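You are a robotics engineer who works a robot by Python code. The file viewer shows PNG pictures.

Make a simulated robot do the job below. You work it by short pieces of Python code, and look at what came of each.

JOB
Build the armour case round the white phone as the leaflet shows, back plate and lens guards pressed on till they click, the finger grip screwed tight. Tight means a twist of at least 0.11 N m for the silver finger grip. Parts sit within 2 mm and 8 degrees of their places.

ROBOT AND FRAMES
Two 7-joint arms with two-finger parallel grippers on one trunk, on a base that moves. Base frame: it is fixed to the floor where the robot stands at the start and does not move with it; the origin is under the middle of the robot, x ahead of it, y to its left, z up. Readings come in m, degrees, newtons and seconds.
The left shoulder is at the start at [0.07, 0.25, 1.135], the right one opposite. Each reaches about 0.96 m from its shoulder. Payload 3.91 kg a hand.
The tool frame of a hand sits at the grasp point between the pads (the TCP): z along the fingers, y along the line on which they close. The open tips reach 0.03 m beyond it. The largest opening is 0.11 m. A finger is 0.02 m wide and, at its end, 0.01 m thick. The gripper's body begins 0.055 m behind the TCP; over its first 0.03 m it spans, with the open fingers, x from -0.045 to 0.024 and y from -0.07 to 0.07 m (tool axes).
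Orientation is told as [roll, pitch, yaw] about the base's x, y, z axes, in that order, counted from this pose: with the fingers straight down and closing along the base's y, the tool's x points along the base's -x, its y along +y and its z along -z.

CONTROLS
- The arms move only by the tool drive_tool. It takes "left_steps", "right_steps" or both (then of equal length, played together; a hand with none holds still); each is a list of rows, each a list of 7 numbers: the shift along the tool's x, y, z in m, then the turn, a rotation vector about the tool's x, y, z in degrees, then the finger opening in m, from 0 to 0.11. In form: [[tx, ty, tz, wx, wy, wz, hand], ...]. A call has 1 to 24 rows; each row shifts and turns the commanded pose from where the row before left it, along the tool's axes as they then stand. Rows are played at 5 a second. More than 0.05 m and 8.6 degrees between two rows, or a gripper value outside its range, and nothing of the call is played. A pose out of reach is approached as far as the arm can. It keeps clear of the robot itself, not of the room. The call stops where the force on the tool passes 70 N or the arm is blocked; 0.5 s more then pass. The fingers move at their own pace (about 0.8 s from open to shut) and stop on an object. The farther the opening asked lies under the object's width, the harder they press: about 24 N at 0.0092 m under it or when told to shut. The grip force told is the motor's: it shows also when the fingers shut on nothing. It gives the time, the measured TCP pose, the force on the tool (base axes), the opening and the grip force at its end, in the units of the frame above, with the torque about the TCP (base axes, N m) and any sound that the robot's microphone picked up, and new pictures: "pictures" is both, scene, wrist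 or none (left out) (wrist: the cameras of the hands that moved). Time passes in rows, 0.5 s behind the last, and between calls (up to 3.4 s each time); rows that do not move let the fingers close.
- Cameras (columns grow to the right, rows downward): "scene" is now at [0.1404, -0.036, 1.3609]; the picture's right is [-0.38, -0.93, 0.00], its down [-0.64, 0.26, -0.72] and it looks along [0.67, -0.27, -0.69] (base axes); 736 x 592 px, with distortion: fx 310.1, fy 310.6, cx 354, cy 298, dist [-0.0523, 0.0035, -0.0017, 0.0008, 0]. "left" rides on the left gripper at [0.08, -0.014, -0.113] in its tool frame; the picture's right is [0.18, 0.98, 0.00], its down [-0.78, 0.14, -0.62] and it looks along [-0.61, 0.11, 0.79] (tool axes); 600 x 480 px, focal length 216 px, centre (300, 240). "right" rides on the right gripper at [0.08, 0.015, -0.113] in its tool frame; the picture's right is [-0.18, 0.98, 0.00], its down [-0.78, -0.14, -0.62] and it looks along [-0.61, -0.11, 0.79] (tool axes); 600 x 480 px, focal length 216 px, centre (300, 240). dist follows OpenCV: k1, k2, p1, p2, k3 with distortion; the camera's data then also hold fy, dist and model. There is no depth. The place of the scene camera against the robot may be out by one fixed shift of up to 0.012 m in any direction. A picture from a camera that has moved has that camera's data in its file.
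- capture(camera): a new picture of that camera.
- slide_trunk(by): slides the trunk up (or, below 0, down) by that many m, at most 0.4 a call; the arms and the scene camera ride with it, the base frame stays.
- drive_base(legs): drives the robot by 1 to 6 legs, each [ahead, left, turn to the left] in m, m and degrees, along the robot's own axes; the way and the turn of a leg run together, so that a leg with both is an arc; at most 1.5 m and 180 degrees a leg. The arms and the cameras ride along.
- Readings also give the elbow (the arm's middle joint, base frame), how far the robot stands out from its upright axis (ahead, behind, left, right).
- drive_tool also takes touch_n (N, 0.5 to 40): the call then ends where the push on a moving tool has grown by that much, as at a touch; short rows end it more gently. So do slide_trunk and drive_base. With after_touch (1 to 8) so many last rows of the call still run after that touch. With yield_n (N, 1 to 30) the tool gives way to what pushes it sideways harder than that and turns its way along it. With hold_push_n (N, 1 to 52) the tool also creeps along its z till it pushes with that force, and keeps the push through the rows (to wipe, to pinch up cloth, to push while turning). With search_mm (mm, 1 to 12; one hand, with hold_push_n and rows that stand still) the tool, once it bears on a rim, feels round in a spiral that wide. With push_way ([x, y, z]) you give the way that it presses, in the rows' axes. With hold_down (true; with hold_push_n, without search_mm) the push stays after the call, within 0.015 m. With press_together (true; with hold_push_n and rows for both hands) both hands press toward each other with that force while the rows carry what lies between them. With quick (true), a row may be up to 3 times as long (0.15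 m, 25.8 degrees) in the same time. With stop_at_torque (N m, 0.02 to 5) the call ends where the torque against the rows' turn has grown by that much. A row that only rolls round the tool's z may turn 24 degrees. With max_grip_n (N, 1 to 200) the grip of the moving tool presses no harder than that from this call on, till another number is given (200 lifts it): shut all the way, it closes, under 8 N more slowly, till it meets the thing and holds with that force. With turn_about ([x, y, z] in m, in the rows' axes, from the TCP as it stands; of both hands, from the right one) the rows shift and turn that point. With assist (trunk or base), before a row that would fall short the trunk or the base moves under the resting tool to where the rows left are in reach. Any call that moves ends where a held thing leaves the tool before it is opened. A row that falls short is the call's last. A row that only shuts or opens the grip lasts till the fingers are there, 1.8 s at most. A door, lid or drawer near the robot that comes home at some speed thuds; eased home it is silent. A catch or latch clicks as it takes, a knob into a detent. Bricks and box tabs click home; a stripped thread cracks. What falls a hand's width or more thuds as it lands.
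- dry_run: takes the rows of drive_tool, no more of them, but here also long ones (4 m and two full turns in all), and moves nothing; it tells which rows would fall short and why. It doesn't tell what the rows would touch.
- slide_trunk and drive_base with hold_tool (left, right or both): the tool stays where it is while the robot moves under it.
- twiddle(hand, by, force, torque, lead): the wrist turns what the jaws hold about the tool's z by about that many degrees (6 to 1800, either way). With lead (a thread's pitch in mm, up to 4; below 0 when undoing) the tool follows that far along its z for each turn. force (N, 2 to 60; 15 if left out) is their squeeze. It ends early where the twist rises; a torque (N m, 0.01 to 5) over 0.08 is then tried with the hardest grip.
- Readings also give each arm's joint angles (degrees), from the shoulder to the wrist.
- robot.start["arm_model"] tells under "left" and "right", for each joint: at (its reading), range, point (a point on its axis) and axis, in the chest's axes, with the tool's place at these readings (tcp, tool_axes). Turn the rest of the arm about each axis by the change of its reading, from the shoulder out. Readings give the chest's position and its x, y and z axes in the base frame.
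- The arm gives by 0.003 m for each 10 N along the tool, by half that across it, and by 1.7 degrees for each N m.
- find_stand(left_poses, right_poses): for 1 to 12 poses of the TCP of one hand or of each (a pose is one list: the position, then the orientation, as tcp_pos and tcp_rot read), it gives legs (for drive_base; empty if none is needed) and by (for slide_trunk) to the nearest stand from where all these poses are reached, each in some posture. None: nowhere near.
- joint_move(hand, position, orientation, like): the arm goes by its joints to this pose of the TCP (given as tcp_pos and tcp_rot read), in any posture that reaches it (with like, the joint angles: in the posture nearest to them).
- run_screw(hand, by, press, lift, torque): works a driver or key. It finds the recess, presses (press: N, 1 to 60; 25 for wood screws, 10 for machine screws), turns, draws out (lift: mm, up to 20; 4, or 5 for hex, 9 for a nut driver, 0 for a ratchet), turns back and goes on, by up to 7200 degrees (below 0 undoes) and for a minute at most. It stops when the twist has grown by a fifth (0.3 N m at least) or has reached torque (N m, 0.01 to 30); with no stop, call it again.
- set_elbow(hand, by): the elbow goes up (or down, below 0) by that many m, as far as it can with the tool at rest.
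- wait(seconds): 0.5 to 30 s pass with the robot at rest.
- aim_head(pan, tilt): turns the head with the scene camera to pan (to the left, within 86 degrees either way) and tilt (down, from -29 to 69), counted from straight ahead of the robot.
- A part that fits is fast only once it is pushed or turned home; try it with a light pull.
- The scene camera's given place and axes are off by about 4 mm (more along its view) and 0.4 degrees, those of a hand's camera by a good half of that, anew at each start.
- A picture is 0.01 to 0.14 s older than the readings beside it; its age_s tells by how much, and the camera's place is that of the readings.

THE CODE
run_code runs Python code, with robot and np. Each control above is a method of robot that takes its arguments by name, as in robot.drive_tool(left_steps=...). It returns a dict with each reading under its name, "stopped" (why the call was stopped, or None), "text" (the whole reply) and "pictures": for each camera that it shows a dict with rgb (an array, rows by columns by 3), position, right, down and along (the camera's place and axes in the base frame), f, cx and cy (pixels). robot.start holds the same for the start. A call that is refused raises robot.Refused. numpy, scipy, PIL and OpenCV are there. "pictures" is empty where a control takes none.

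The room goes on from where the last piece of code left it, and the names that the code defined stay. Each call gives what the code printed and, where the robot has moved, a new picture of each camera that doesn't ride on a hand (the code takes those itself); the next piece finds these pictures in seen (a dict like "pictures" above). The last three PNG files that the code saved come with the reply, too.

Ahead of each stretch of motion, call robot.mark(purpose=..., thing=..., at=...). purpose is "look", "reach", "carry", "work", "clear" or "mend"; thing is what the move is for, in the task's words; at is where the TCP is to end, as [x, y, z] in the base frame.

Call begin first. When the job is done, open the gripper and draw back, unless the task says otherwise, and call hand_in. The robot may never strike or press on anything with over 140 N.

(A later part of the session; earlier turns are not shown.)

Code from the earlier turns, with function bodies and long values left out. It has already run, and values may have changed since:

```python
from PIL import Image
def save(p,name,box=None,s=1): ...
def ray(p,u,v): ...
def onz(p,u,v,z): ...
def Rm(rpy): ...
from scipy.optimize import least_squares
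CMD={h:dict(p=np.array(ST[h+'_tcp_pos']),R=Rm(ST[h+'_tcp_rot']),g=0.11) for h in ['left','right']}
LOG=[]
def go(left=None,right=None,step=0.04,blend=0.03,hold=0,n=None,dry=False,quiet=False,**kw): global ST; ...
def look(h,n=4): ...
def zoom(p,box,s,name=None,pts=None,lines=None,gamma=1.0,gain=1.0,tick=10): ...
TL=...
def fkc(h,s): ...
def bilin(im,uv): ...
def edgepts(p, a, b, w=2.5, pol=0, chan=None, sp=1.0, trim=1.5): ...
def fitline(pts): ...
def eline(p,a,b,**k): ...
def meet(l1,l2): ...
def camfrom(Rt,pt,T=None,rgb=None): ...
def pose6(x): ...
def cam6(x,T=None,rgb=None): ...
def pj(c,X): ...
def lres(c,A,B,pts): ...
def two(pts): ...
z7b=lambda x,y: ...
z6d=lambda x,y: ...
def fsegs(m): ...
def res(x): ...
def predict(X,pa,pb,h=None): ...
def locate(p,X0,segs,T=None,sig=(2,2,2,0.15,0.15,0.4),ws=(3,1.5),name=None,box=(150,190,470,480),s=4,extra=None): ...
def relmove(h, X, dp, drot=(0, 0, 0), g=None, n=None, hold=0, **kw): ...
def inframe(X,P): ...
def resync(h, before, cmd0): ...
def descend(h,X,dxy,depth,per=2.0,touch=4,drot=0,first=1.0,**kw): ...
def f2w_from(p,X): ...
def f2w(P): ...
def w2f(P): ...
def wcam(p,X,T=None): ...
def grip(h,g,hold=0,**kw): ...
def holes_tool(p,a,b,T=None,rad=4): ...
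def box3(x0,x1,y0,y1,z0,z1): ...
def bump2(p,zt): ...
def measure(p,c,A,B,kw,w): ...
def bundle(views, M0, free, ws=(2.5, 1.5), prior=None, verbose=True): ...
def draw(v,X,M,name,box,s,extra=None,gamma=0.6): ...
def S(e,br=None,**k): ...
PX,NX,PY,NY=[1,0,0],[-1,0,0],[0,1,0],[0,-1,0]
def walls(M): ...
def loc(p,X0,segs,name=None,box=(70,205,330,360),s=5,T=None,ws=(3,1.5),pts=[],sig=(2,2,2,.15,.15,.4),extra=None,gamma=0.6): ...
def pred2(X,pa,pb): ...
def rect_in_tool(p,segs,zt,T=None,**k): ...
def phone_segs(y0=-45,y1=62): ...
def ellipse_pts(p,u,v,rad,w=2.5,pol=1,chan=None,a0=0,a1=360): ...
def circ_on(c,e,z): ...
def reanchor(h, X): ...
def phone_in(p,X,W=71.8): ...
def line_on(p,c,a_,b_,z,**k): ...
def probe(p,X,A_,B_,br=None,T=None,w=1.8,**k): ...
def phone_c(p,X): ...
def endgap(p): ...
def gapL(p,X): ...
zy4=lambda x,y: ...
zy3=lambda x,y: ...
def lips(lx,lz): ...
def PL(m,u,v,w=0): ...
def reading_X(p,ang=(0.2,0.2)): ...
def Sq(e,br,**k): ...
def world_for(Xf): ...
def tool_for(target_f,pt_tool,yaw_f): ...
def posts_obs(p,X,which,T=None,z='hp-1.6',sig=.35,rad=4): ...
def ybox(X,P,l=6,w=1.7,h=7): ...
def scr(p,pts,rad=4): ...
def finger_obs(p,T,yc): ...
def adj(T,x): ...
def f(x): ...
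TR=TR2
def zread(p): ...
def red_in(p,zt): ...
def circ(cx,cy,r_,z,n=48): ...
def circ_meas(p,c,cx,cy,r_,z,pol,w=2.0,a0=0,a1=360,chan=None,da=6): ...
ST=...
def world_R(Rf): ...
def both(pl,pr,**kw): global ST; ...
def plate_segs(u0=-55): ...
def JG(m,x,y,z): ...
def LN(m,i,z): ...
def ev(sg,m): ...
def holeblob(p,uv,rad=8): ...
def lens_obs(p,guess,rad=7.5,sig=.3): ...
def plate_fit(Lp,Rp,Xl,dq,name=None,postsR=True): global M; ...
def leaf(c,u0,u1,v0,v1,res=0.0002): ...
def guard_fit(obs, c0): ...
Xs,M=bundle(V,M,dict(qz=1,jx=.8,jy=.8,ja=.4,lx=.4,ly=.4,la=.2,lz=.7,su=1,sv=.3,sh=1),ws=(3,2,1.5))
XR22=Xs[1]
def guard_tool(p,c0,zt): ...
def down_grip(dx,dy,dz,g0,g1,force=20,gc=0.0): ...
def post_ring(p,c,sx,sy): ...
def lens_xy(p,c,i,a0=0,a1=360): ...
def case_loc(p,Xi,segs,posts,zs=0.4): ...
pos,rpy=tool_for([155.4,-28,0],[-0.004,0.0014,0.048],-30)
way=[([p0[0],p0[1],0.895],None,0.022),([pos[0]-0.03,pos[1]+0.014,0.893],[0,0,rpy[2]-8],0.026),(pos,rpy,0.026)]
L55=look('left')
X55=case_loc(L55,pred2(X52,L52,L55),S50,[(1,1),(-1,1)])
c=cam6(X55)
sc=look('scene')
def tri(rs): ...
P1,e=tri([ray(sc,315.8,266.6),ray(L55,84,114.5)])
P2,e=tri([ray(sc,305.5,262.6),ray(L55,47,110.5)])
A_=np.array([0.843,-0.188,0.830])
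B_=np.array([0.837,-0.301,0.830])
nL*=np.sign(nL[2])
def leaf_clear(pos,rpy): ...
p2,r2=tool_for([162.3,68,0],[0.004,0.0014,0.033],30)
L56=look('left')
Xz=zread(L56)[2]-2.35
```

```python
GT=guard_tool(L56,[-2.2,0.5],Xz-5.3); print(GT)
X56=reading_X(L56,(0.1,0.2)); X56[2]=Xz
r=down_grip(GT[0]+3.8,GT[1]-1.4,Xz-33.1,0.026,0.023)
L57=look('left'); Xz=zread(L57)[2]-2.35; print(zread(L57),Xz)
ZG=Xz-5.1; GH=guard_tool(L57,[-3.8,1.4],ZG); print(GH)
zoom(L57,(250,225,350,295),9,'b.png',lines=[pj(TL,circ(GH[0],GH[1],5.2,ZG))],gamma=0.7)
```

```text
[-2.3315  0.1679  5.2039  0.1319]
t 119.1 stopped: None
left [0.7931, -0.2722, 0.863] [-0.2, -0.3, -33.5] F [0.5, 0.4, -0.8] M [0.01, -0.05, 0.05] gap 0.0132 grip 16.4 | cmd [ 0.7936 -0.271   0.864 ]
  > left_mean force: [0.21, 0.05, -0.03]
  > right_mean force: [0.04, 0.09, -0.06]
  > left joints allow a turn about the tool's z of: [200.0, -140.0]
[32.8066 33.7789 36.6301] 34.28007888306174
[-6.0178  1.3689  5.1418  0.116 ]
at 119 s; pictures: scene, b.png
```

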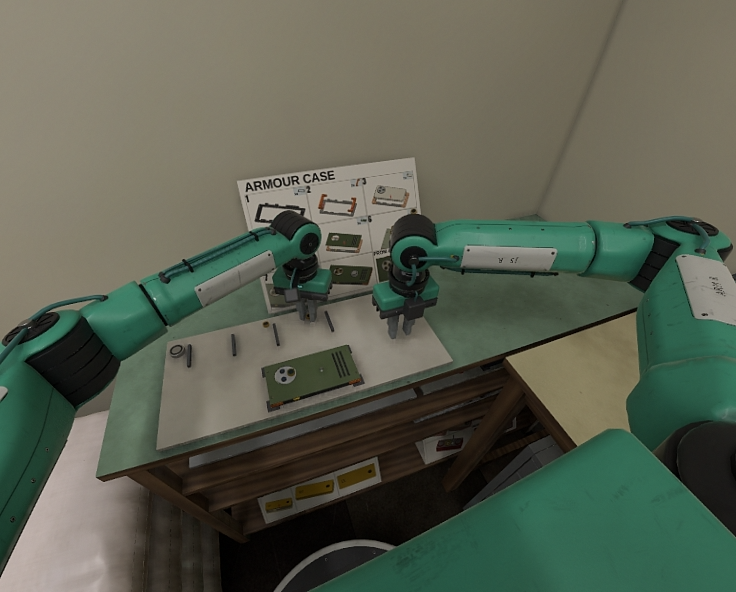

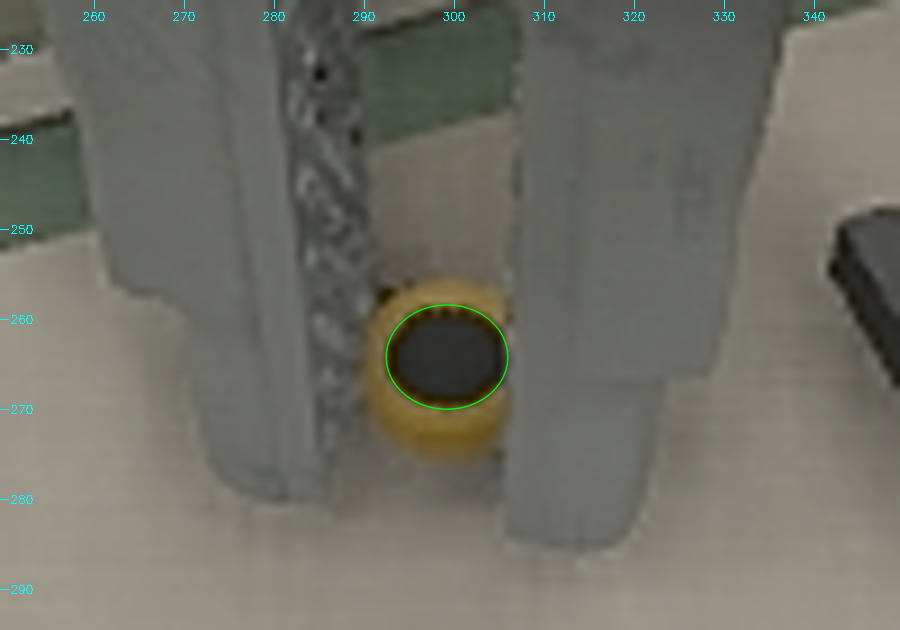

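```python
ls=[pj(TL,[[10,8,15],[10,8,31.6],[-10,8,31.6],[-10,8,15]]),(pj(TL,circ(GH[0],GH[1],7.3,ZG)),(255,0,255)),(pj(TL,circ(GH[0],GH[1],7.3,ZG+5.1)),(255,0,0))]
a=zoom(L57,(270,235,325,295),10,lines=ls,gamma=0.7); b=zoom(L57,(270,235,325,295),10,gamma=0.7)
Image.fromarray(np.hstack([a,b])).save('a.png')
a=zoom(L56,(255,225,310,295),10,lines=[pj(TL,[[10,14.2,15],[10,14.2,31.6],[-10,14.2,31.6],[-10,14.2,15]])],gamma=0.7); b=zoom(L56,(255,225,310,295),10,gamma=0.7)
Image.fromarray(np.hstack([a,b])).save('b.png')
save(L57,'c.png',s=2)
print(ST['text'])
```

```text
time_s: 119.1
left_tcp_pos: [0.7931, -0.2722, 0.863]
left_tcp_rot: [-0.2, -0.3, -33.5]
left_ft_force: [0.5, 0.4, -0.8]
left_mean force: [0.21, 0.05, -0.03]
left_moment: [0.01, -0.05, 0.05]
left_finger_gap: 0.0132
left_grasp_force: 16.4
left_joint angles: [78.4, -2.0, -84.3, 66.4, 76.7, -90.3, 34.0]
left_elbow: [0.625, 0.0635, 1.0576]
right_tcp_pos: [0.6559, -0.428, 0.8916]
right_tcp_rot: [-0.1, 0.1, 177.1]
right_ft_force: [0.0, -0.8, 0.3]
right_mean force: [0.04, 0.09, -0.06]
right_moment: [-0.02, -0.01, -0.01]
right_finger_gap: 0.0212
right_grasp_force: 0.0
right_joint angles: [82.2, 60.4, -89.0, 120.7, -96.5, 86.8, 63.6]
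right_elbow: [0.4522, -0.7371, 1.1048]
left joints allow a turn about the tool's z of: [200.0, -140.0]
trunk travel left (down, up): [-0.57, 0.37]
robot x, y, heading: [0.1663, -0.1516, 0.4]
stands out: [0.676, 0.29, 0.31, 0.661]
chest position: [0.1723, -0.1539, 1.1339]
chest axes: [[1.0, 0.0033, -0.0041], [-0.0033, 1.0, 0.0017], [0.0041, -0.0017, 1.0]]
head pan, tilt: [-22.0, 43.7]
at 119 s; pictures: a.png, b.png, c.png
```

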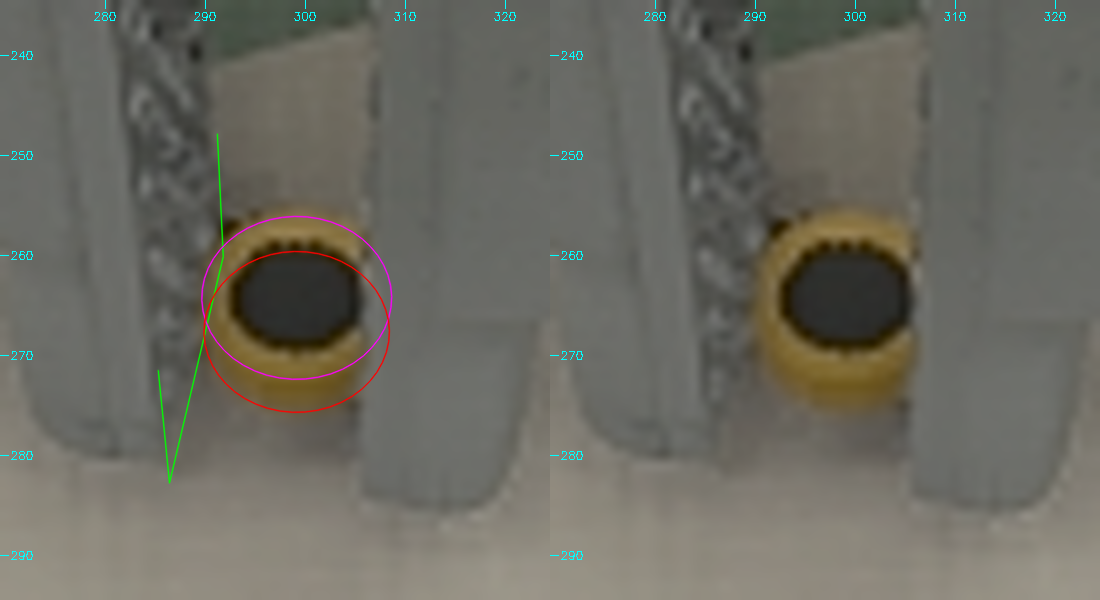

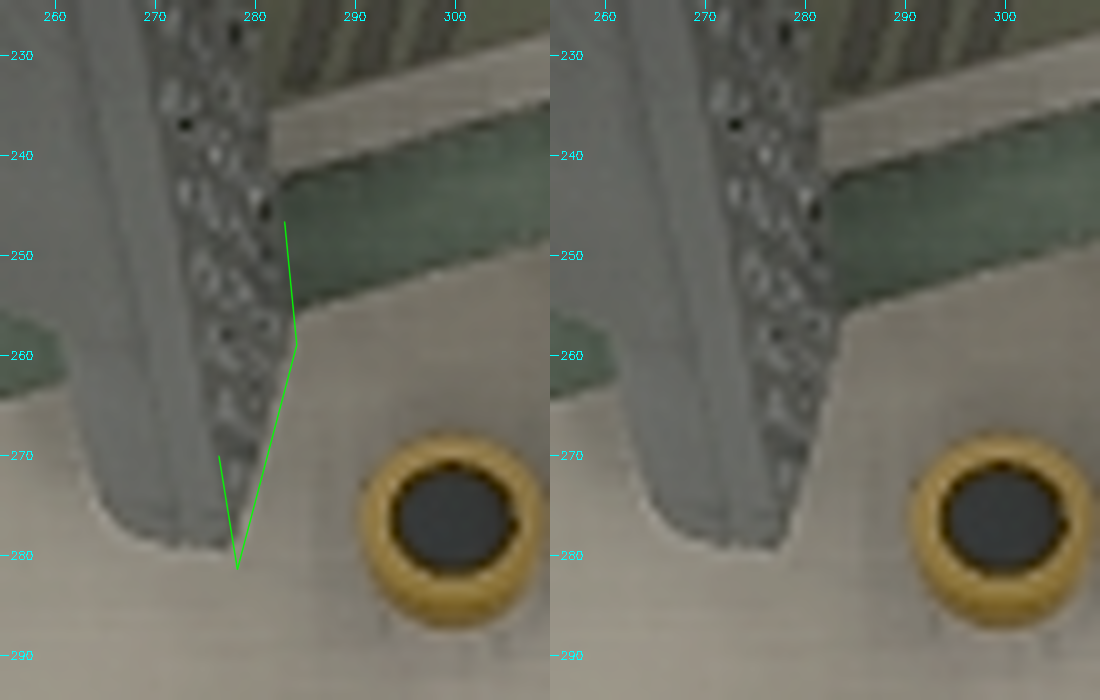

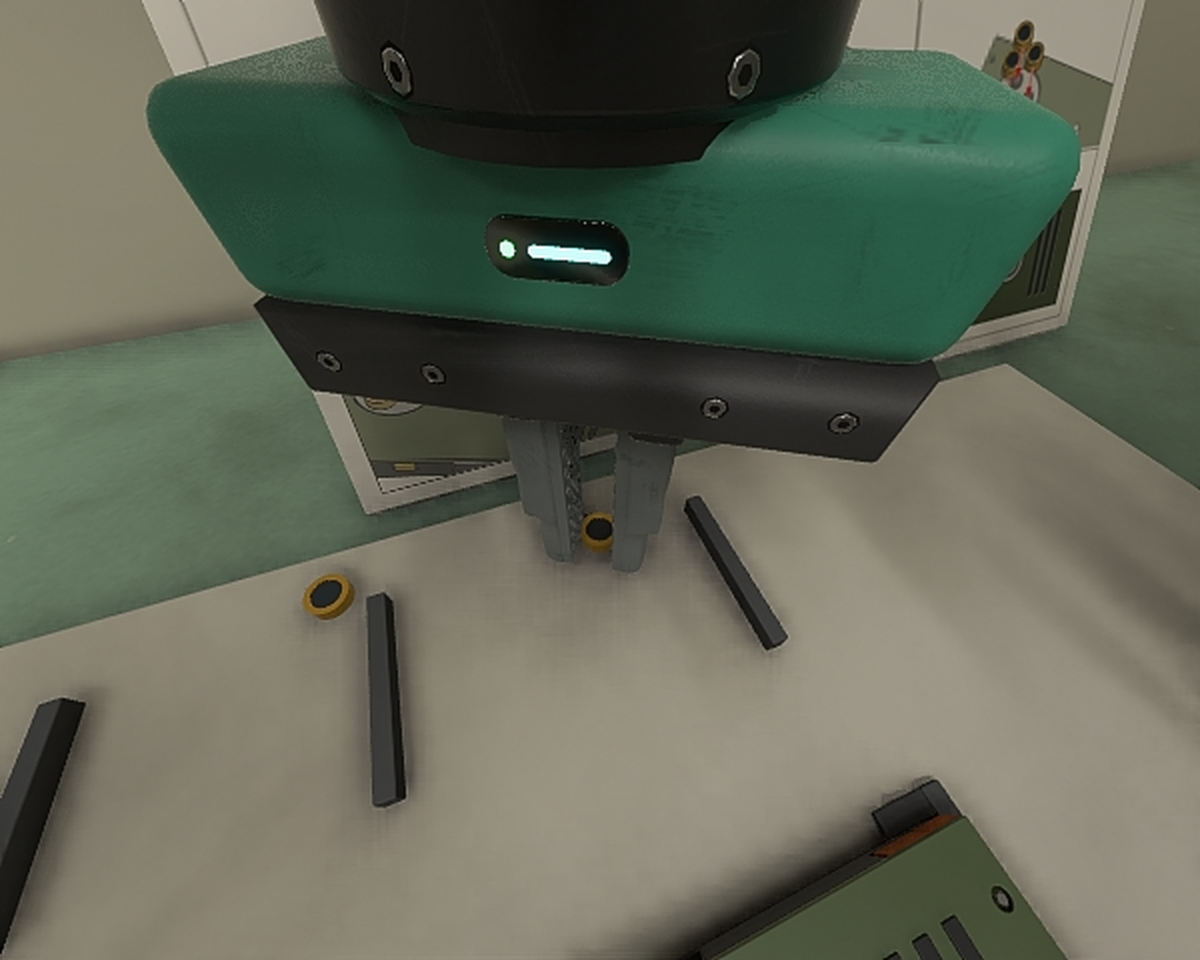

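```python
ZG=28.8; GH=guard_tool(L57,[-5.8,1.4],ZG); print(GH)
GP=np.array([GH[0],GH[1],ZG])/1000
l2=LN(M,2,0); print(l2)
pos,rpy=tool_for([l2[0],l2[1],28],GP,-30); p0=CMD['left']['p'].copy()
robot.mark(purpose='carry',thing='second lens guard',at=[float(pos[0]),float(pos[1]),float(pos[2]-0.0105)])
r=go(left=[([p0[0]-0.003,p0[1]+0.001,0.889],None,0),([pos[0]+0.02,pos[1]-0.01,0.895],rpy,0),(pos,rpy,0)],blend=0.012,step=0.035,hold=2)
L58=look('left'); print(zread(L58)); X58r=reading_X(L58,(0.1,0.2)); print(X58r)
print(guard_tool(L58,GH[:2],ZG))
save(L58,'a.png',s=2)
S58=[S('Q(-60,qw),Q(68,qw)',NX),S('Q(ql,-40),Q(ql,40)',NY,chan=[-1,1,0],sig=0.25),S('Q(55,-qw),Q(68,-qw)',PX)]
draw(dict(p=L58,segs=S58),X58r,M,'b.png',(200,190,480,370),4);
```

```text
[-5.8015  1.32    5.13    0.1187]
[np.float64(1.5730667237600642), np.float64(52.89165276365184), 0]
t 121.2 stopped: None
left [0.645, -0.1782, 0.886] [-0.3, 0.0, -33.5] F [-1.0, 0.4, -0.6] M [0.01, -0.01, -0.05] gap 0.0132 grip 16.3 | cmd [ 0.6454 -0.1797  0.8867]
  > left_mean force: [-0.22, 0.1, -0.28]
  > right_mean force: [0.53, 0.43, 0.08]
  > left joints allow a turn about the tool's z of: [220.0, -120.0]
[55.8066 56.1349 57.0081]
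[ -5.4624  56.2457  55.9708   0.1      0.2    -30.1721]
[-5.8329  1.3053  5.1471  0.129 ]
at 121 s; pictures: scene, a.png, b.png
```

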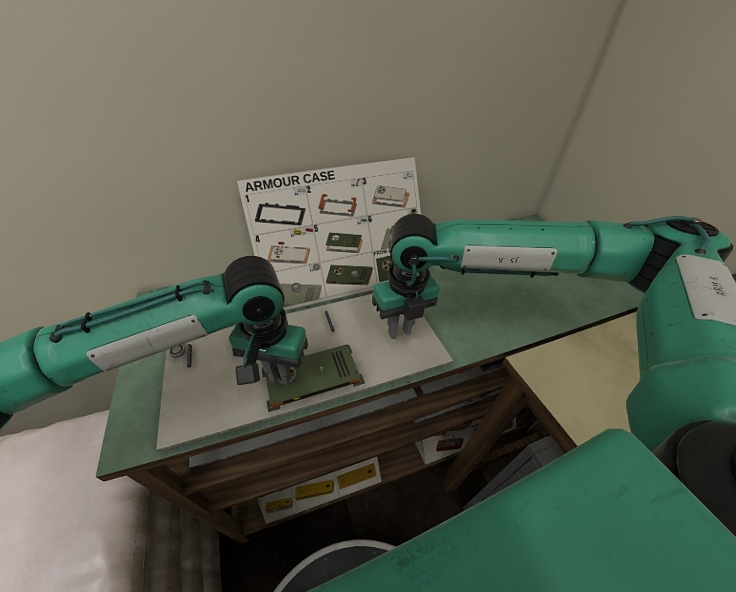

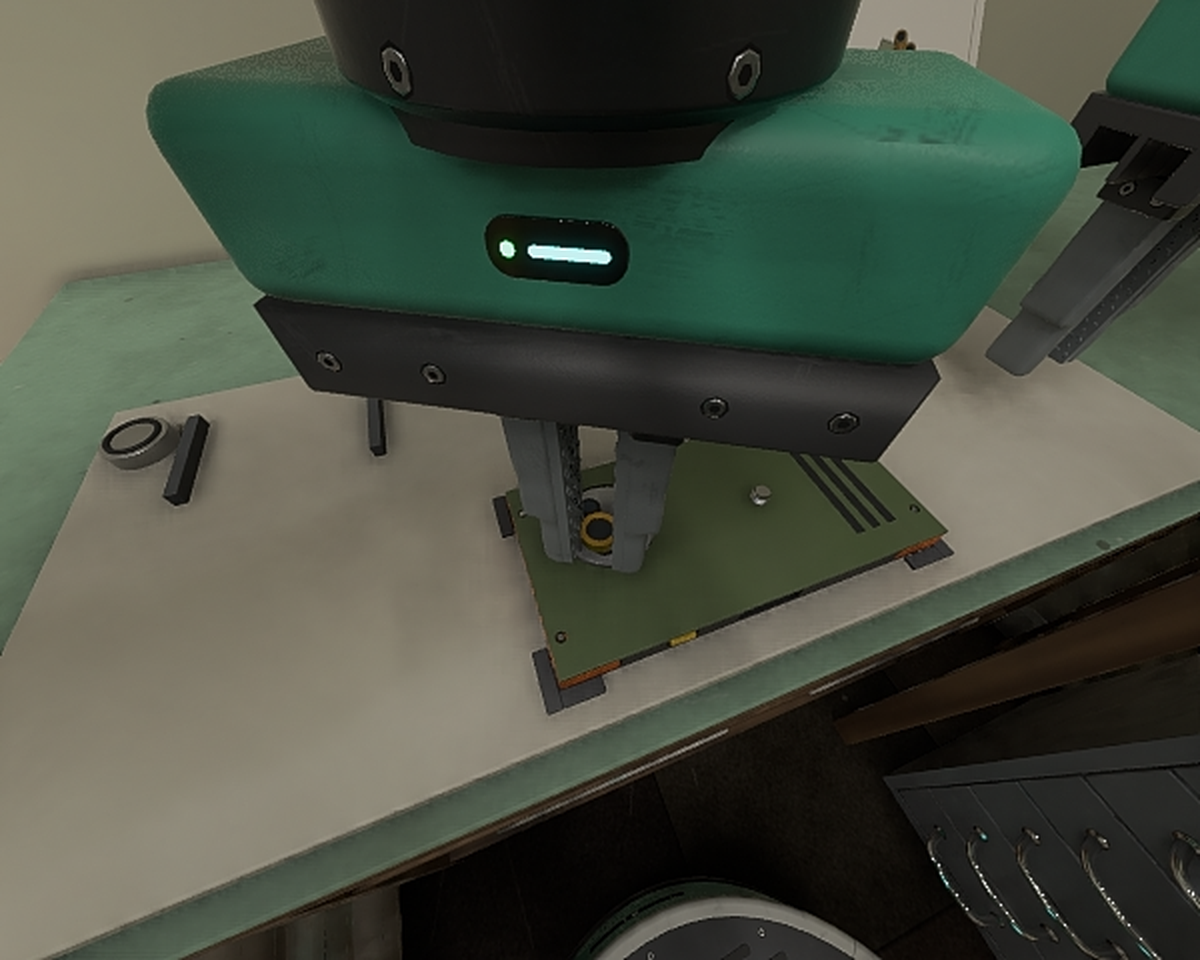

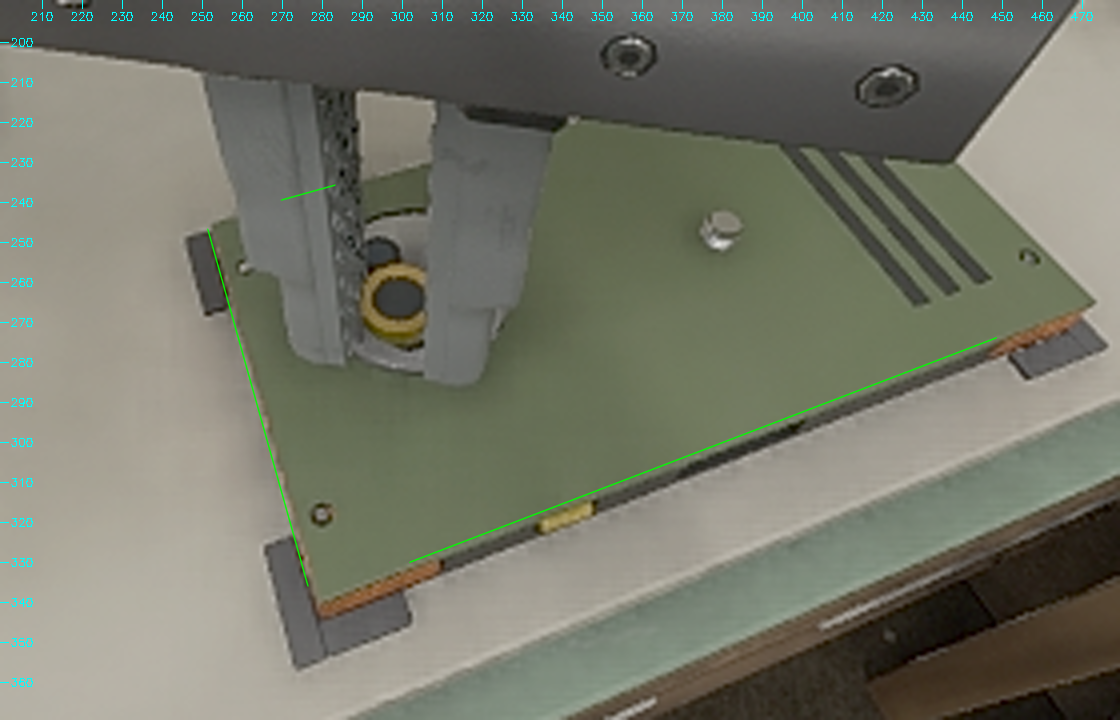

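```python
GO=dict(chan=[-1,1,0],sig=0.25)
S58=[S('Q(-55,qw),Q(25,qw)',PX),S('Q(64,qw),Q(83,qw)',PX,**GO),S('Q(-83,qw),Q(-64,qw)',PX,**GO),S('Q(ql,-22),Q(ql,22)',NY,**GO),S('Q(ql,-22),Q(ql,22)',PY,sig=0.3),S('Q(ql,-41),Q(ql,-20)',NY),S('Q(-ql,5),Q(-ql,40)',NY),S('Q(34,-qw),Q(46,-qw)',PX)]
X58=case_loc(L58,X58r,S58,[(-1,1),(-1,-1)],zs=0.8)
c=cam6(X58)
draw(dict(p=L58,segs=S58),X58,M,'b.png',(240,210,480,360),5,extra=[circ(*LN(M,i,0)[:2],5.2,z) for i in (1,2) for z in (12.3,14.6)]);
zoom(L58,(275,235,325,290),14,'a.png',lines=[pj(c,circ(*LN(M,i,0)[:2],5.15,z)) for i,z in ((1,14.6),(2,12.3))],gamma=0.6)
print(inframe(X58,GP))
```

```text
[ -4.1   57.12  55.74  -0.06   0.14 -30.32] was [ -4.07  57.11  54.66   0.1    0.2  -30.17]
{}
  big 0 Q(ql,-22),Q(ql,22) [-0.9  -0.85]
pts [ 0.4  1.3 -8.1  4.8]
[ 1.496  55.3369 26.9281]
at 121 s; pictures: b.png, a.png
```

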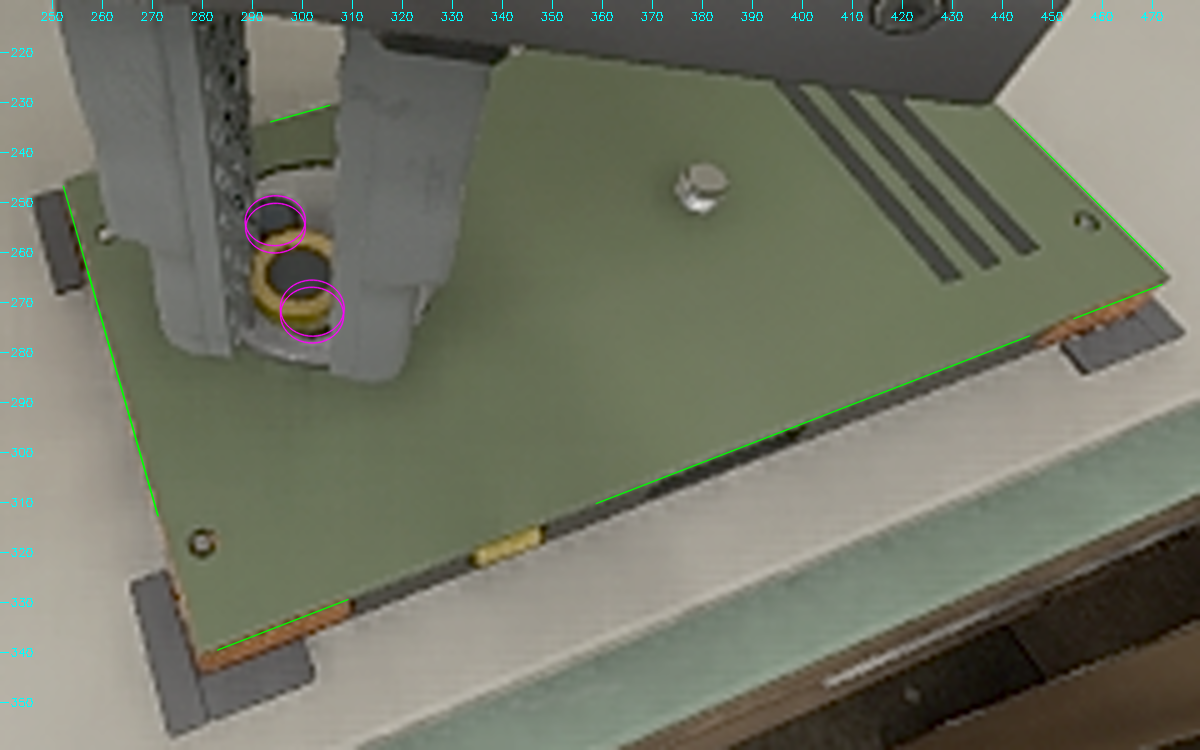

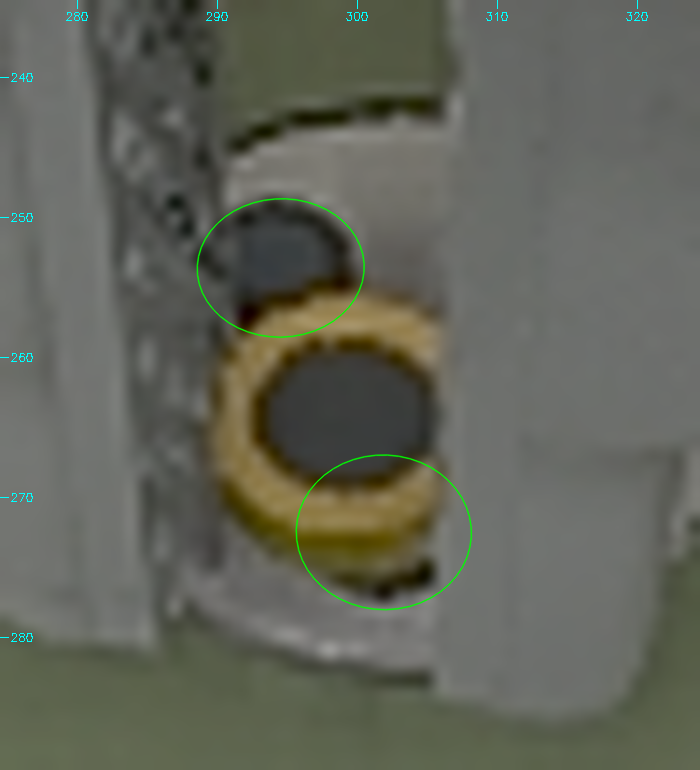

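```python
S58=[s for i,s in enumerate(S58) if i!=4]
X58=case_loc(L58,X58,S58,[(-1,1)],zs=0.8); gc=inframe(X58,GP); print(gc)
r=relmove('left',X58,[l2[0]-gc[0],l2[1]-gc[1],21.5-gc[2]],n=2,hold=2)
L59=look('left'); print(zread(L59))
X59=case_loc(L59,pred2(X58,L58,L59),S58,[(-1,1)],zs=0.8); c=cam6(X59)
GH=guard_tool(L59,GH[:2],ZG); GP=np.array([GH[0],GH[1],ZG])/1000; gc=inframe(X59,GP); print(GH,gc)
draw(dict(p=L59,segs=S58),X59,M,'b.png',(240,205,480,355),5);
zoom(L59,(275,230,325,285),14,'a.png',lines=[pj(c,circ(*LN(M,i,0)[:2],5.15,z)) for i,z in ((1,14.6),(2,12.3))],gamma=0.6)
```

```text
[ -4.08  57.19  55.66  -0.12   0.1  -30.34] was [ -4.01  57.23  54.66  -0.06   0.14 -30.32]
{}
  big 0 Q(ql,-22),Q(ql,22) [-0.87 -0.83]
pts [0.6 1.3]
[ 1.52   55.3717 26.8484]
t 122.1 stopped: None
left [0.6439, -0.1813, 0.8798] [-0.2, 0.0, -33.5] F [0.2, 1.7, 0.4] M [0.05, -0.03, 0.01] gap 0.0132 grip 16.9 | cmd [ 0.6454 -0.1822  0.8813]
  > left_mean force: [-0.01, 0.49, -0.39]
  > right_mean force: [0.08, -0.07, -0.01]
  > left joints allow a turn about the tool's z of: [220.0, -120.0]
[49.6066 50.2585 50.7985]
[ -3.74  53.85  49.39  -0.17   0.03 -30.2 ] was [ -3.66  53.97  48.45   0.01   0.05 -30.29]
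{}
  big 0 Q(ql,-22),Q(ql,22) [-0.71 -0.68]
pts [1.1 0.7]
[-5.8388  1.3339  5.1378  0.1161] [ 1.9275 52.004  20.5873]
at 122 s; pictures: scene, b.png, a.png
```

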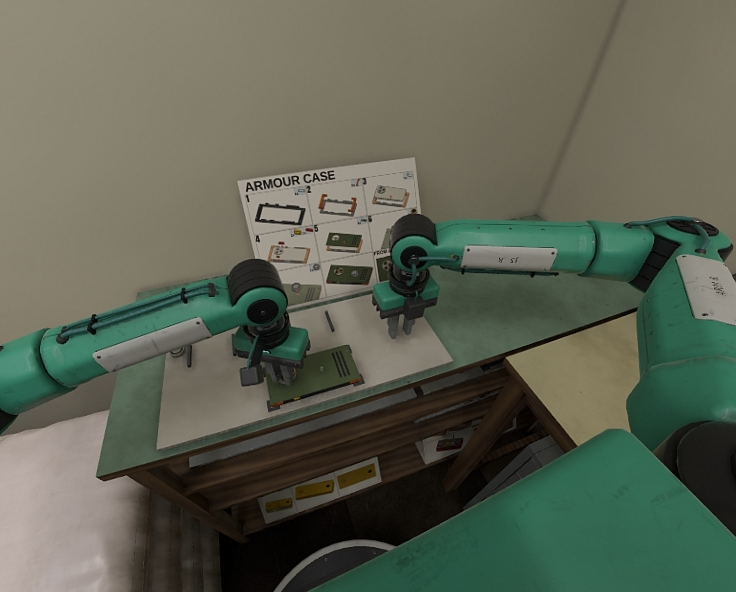

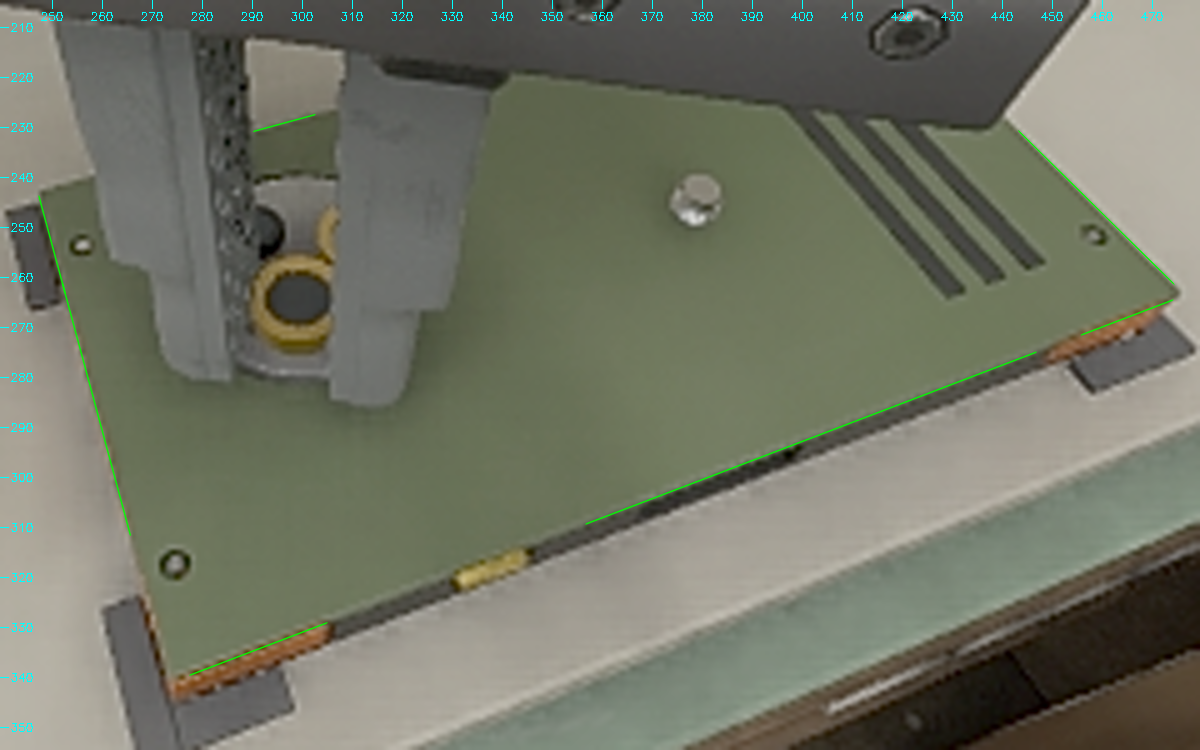

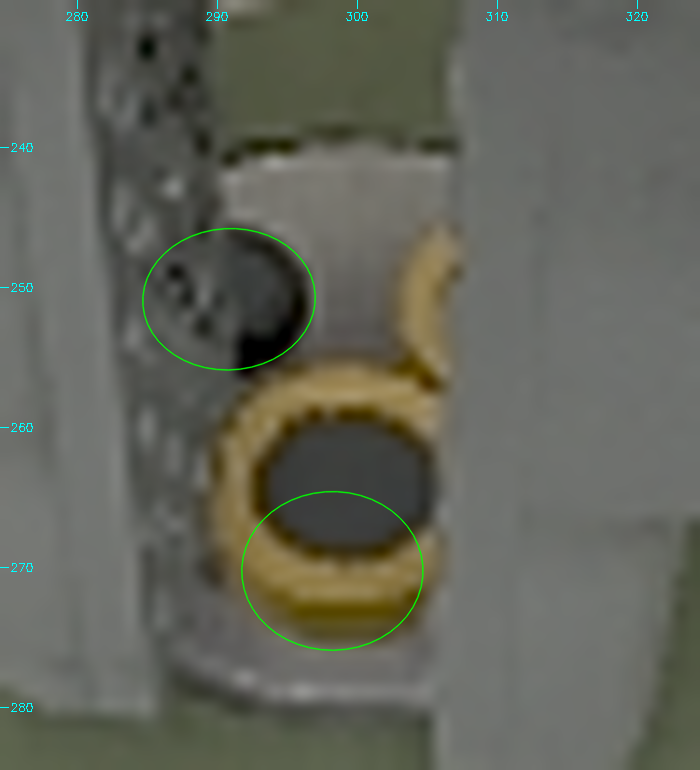

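```python
robot.mark(purpose='work',thing='second lens guard (press till it clicks)',at=[float(x) for x in CMD['left']['p']-[0,0,0.003]])
r=descend('left',X59,[-0.3,0.8],8.2,per=1.0,touch=9,first=0.2)
L60=look('left'); print(zread(L60))
X60=case_loc(L60,pred2(X59,L59,L60),S58,[(-1,1)],zs=0.8); c=cam6(X60)
GH2=guard_tool(L60,GH[:2],ZG); gc=inframe(X60,np.r_[GH2[:2],ZG]/1000); print(GH2,gc)
zoom(L60,(275,230,325,285),14,'a.png',lines=[pj(c,circ(*LN(M,i,0)[:2],5.15,z)) for i,z in ((1,14.6),(2,17.6))],gamma=0.6)
```

```text
t 124.5 stopped: stopped in row 9 (left hand): the force on the tool changed by as much as was asked; the commanded pose now lies on the row's line, as far along as the tool got
left [0.644, -0.184, 0.8792] [-0.2, 0.0, -33.5] F [0.7, 1.9, 0.7] M [0.03, -0.01, 0.03] gap 0.0132 grip 16.6 | cmd [ 0.6454 -0.1822  0.8813]
  > left joints allow a turn about the tool's z of: [230.0, -120.0]
  > stopped in row 9 (left hand): the force on the tool changed by as much as was asked; the commanded pose now lies on the row's line, as far along as the tool got
[49.0066 48.2585 49.95  ]
[ -3.61  52.71  47.91  -0.13   0.   -30.19] was [ -3.55  52.81  47.6   -0.05   0.01 -30.18]
{}
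  big 0 Q(ql,-22),Q(ql,22) [-0.8 -0.8]
pts [1.1 0.7]
[-6.1869  1.3602  5.1426  0.1503] [ 2.3888 50.7124 19.1109]
at 124 s; pictures: scene, a.png
```

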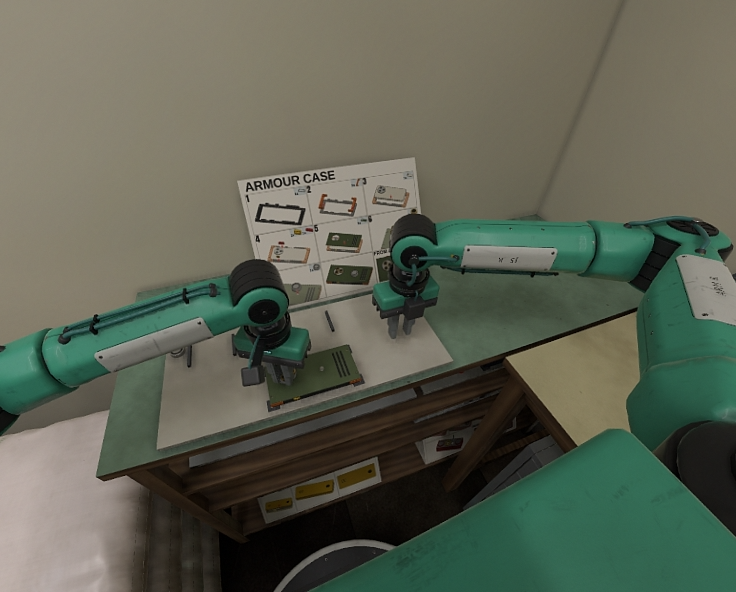

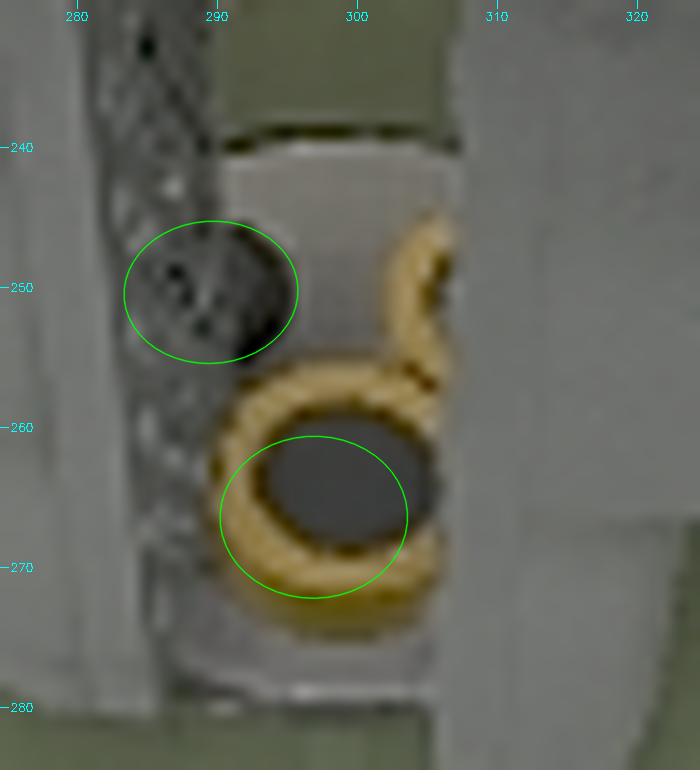

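```python
for t,cm,s in LOG[-12:]:
    print(t,np.round(cm['left']['p'],4),s['left_tcp_pos'],np.round(fkc('left',s)[0],4),s['left_joint angles'],s['chest position'],s['left_ft_force'])
print(CMD['left']['p'])
R24=look('right')
a=zoom(L59,(280,245,320,285),14,gamma=0.6); b=zoom(L60,(280,245,320,285),14,gamma=0.6); Image.fromarray(np.hstack([a,b])).save('a.png')
zoom(R24,(490,180,600,270),9,'b.png',gamma=0.6)
```

```text
105.3 [ 0.802  -0.2236  0.8779] [0.8016, -0.2236, 0.8777] [ 0.7992 -0.2225  0.8807] [81.2, 4.5, -86.3, 71.4, 80.9, -89.5, -27.1] [0.1724, -0.1537, 1.1336] [1.1, 0.2, -0.7]
107.4 [ 0.8008 -0.2227  0.863 ] [0.801, -0.2238, 0.8631] [ 0.7979 -0.223   0.8653] [80.0, 4.4, -86.9, 71.3, 79.7, -88.5, -27.0] [0.1724, -0.1537, 1.1336] [0.1, -1.4, 1.0]
109.3 [ 0.6575 -0.2042  0.8856] [0.6587, -0.2055, 0.8849] [ 0.6559 -0.2034  0.8868] [79.9, 12.5, -87.5, 101.5, 80.3, -92.1, -5.0] [0.1721, -0.1536, 1.1337] [0.4, 0.1, -1.1]
110.2 [ 0.6561 -0.2043  0.8799] [0.6573, -0.2062, 0.8798] [ 0.654  -0.2047  0.8814] [79.4, 12.4, -87.8, 101.6, 79.7, -91.7, -4.9] [0.1721, -0.1535, 1.1337] [-0.1, -0.1, 0.5]
112.6 [ 0.6561 -0.2043  0.8799] [0.6568, -0.206, 0.8751] [ 0.6539 -0.2045  0.8776] [79.1, 12.4, -88.0, 101.5, 79.4, -91.5, -4.9] [0.1721, -0.1534, 1.1336] [2.0, 0.6, -0.6]
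113.7 [ 0.6562 -0.2041  0.8774] [0.6572, -0.2056, 0.8755] [ 0.6539 -0.2039  0.8777] [79.1, 12.5, -88.0, 101.6, 79.4, -91.5, -4.9] [0.1722, -0.1535, 1.1337] [-0.1, -0.1, -2.4]
114.4 [ 0.6562 -0.2041  0.8766] [0.6568, -0.2055, 0.8759] [ 0.6538 -0.2036  0.8777] [79.1, 12.5, -88.0, 101.6, 79.4, -91.6, -4.9] [0.1721, -0.1535, 1.1337] [0.0, -0.8, 0.2]
117.0 [ 0.7955 -0.2708  0.8779] [0.7973, -0.2707, 0.877] [ 0.7935 -0.2695  0.8795] [79.5, -2.1, -83.8, 65.7, 77.8, -91.2, 33.4] [0.1723, -0.1539, 1.1339] [0.7, -0.5, -0.5]
119.1 [ 0.7936 -0.271   0.864 ] [0.7931, -0.2722, 0.863] [ 0.7894 -0.2709  0.8668] [78.4, -2.0, -84.3, 66.4, 76.7, -90.3, 34.0] [0.1723, -0.1539, 1.1339] [0.5, 0.4, -0.8]
121.2 [ 0.6454 -0.1797  0.8867] [0.645, -0.1782, 0.886] [ 0.6416 -0.1773  0.8872] [76.6, 16.2, -84.2, 106.7, 78.2, -95.3, 55.6] [0.172, -0.1534, 1.1335] [-1.0, 0.4, -0.6]
122.1 [ 0.6454 -0.1822  0.8813] [0.6439, -0.1813, 0.8798] [ 0.6423 -0.1806  0.881 ] [76.2, 15.7, -84.7, 106.1, 77.5, -94.9, 55.6] [0.172, -0.1532, 1.1336] [0.2, 1.7, 0.4]
124.5 [ 0.6454 -0.1822  0.8813] [0.644, -0.184, 0.8792] [ 0.6427 -0.1815  0.8801] [76.1, 15.5, -84.7, 105.9, 77.3, -95.0, 55.6] [0.172, -0.1531, 1.1335] [0.7, 1.9, 0.7]
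[ 0.6451 -0.1813  0.8805]
at 124 s; pictures: a.png, b.png
```

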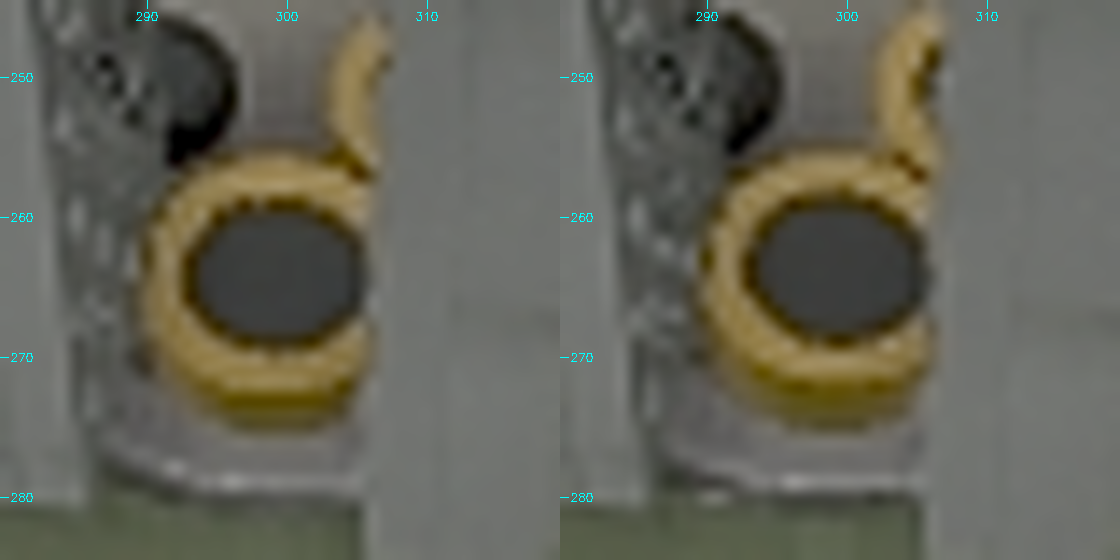

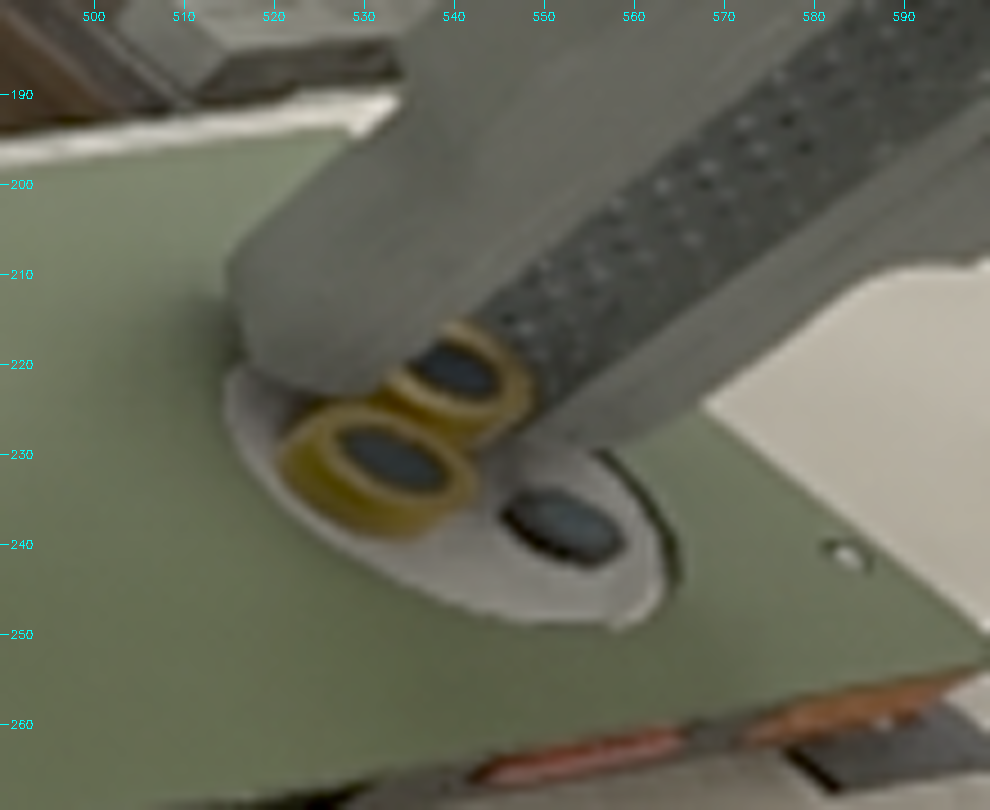

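```python
def gold(p): return dict(p)
def disc_fit(p,c0,zt):
    e=circ_meas(p,TL,c0[0],c0[1],5.15,zt,1,w=2,chan=[1,0.5,-0.5],da=4)
    e=e[e[:,0]<304.3]
    X=np.array([onz(TL,*q,zt/1000) for q in e])[:,:2]*1000
    so=least_squares(lambda x:(np.hypot((X[:,0]-x[0])/x[2],(X[:,1]-x[1])/5.15)-1)*5,[c0[0],c0[1],5.15],loss='soft_l1',f_scale=0.1); return so.x
for p in (L57,L58,L59,L60): print(disc_fit(p,[-6,1.35],ZG))
cR=cam6(XR22,TR); cL=cam6(X60)
l0=LN(M,0,0)
def gl(p,c,x,y,z,a0=0,a1=360):
    q=np.array([x,y])
    for w in (2.5,1.5): o=circ_on(c,circ_meas(p,c,q[0],q[1],5.15,z,1,w=w,chan=[1,0.5,-0.5],a0=a0,a1=a1),z/1000); q=o[:2]
    return o
print('seated',gl(R24,cR,l0[0],l0[1],17.6),l0); print('lens1',lens_xy(R24,cR,1),LN(M,1,0))
for z in (19.1,19.7): print(z,gl(R24,cR,2.3,50.8,z,-70,150))
zoom(R24,(510,205,570,255),16,'b.png',gamma=0.6,lines=[pj(cR,circ(l0[0],l0[1],5.15,17.6)),pj(cR,circ(2.39,50.71,5.15,19.1)),pj(cR,circ(*LN(M,1,0)[:2],5.15,14.6))])
```

```text
[-5.807   1.3315  5.0778]
[-5.8193  1.3386  5.0925]
[-5.8247  1.3454  5.1055]
[-6.2153  1.368   5.1056]
seated [10.4019 37.7392  5.0239  0.1831] [np.float64(10.680760916791343), np.float64(37.05001754230476), 0]
lens1 [19.2909 53.9927  5.9473  0.6119] [np.float64(19.846172359448595), np.float64(52.858329694043405), 0]
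19.1 [ 0.4261 52.2135  5.4889  0.3693]
19.7 [ 0.8486 51.2266  5.4335  0.4909]
at 124 s; pictures: b.png
```

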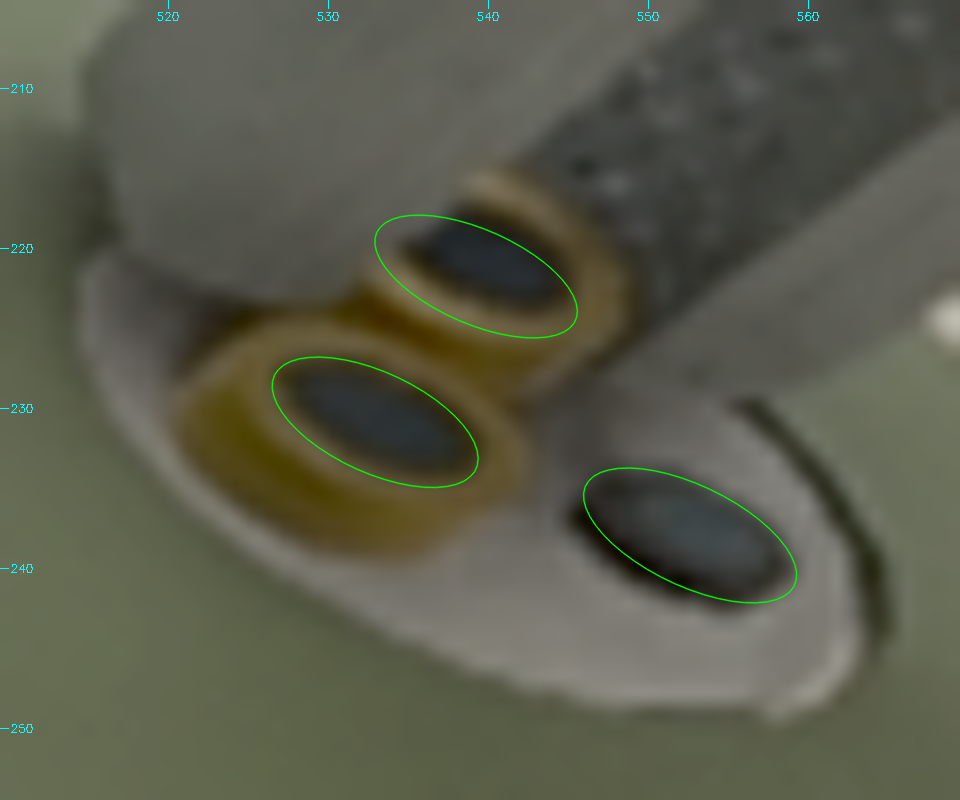

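```python
ZG=28.0; GH=guard_tool(L60,[-5.7,1.3],ZG); GP=np.r_[GH[:2],ZG]/1000; gc=inframe(X60,GP); print(GH,gc)
robot.mark(purpose='mend',thing='second lens guard (centre it on the lens)',at=[float(x) for x in CMD['left']['p']+[0,0.0018,0.0006]])
r=relmove('left',X60,[l2[0]-gc[0],l2[1]-gc[1],0.7],n=1,hold=2)
L61=look('left'); print(zread(L61),fkc('left',ST)[0]-CMD['left']['p'])
X61=case_loc(L61,pred2(X60,L60,L61),S58,[(-1,1)],zs=0.8); c=cam6(X61)
GH2=guard_tool(L61,GH[:2],ZG); gc=inframe(X61,np.r_[GH2[:2],ZG]/1000); print(GH2,gc)
zoom(L61,(275,230,325,285),14,'a.png',lines=[pj(c,circ(*LN(M,i,0)[:2],5.15,z)) for i,z in ((1,14.6),(2,gc[2]))],gamma=0.6)
R25=look('right')
zoom(R25,(510,205,570,255),16,'b.png',gamma=0.6,lines=[pj(cR,circ(l0[0],l0[1],5.15,17.6)),pj(cR,circ(gc[0],gc[1],5.15,gc[2])),pj(cR,circ(*LN(M,1,0)[:2],5.15,14.6))])
```

```text
[-5.68    1.2651  5.1166  0.1482] [ 1.9038 50.8867 19.9111]
t 125.3 stopped: None
left [0.6461, -0.1829, 0.8791] [-0.3, 0.0, -33.5] F [0.1, -0.3, 0.2] M [0.01, 0.0, -0.02] gap 0.0132 grip 16.9 | cmd [ 0.6449 -0.1793  0.8812]
  > left_mean force: [0.26, 0.24, -0.17]
  > right_mean force: [-0.34, -0.23, -0.07]
  > left joints allow a turn about the tool's z of: [220.0, -120.0]
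[48.9066 49.1349 50.0329] [-0.003  -0.0017 -0.001 ]
[ -3.65  54.15  48.03  -0.35  -0.01 -30.26] was [ -3.59  54.26  47.68  -0.36   0.03 -30.28]
{}
  big 0 Q(ql,-22),Q(ql,22) [-0.91 -0.96]
pts [1. 1.]
[-5.6923  1.248   5.1156  0.1382] [ 1.8118 52.2101 20.0254]
at 125 s; pictures: scene, a.png, b.png
```

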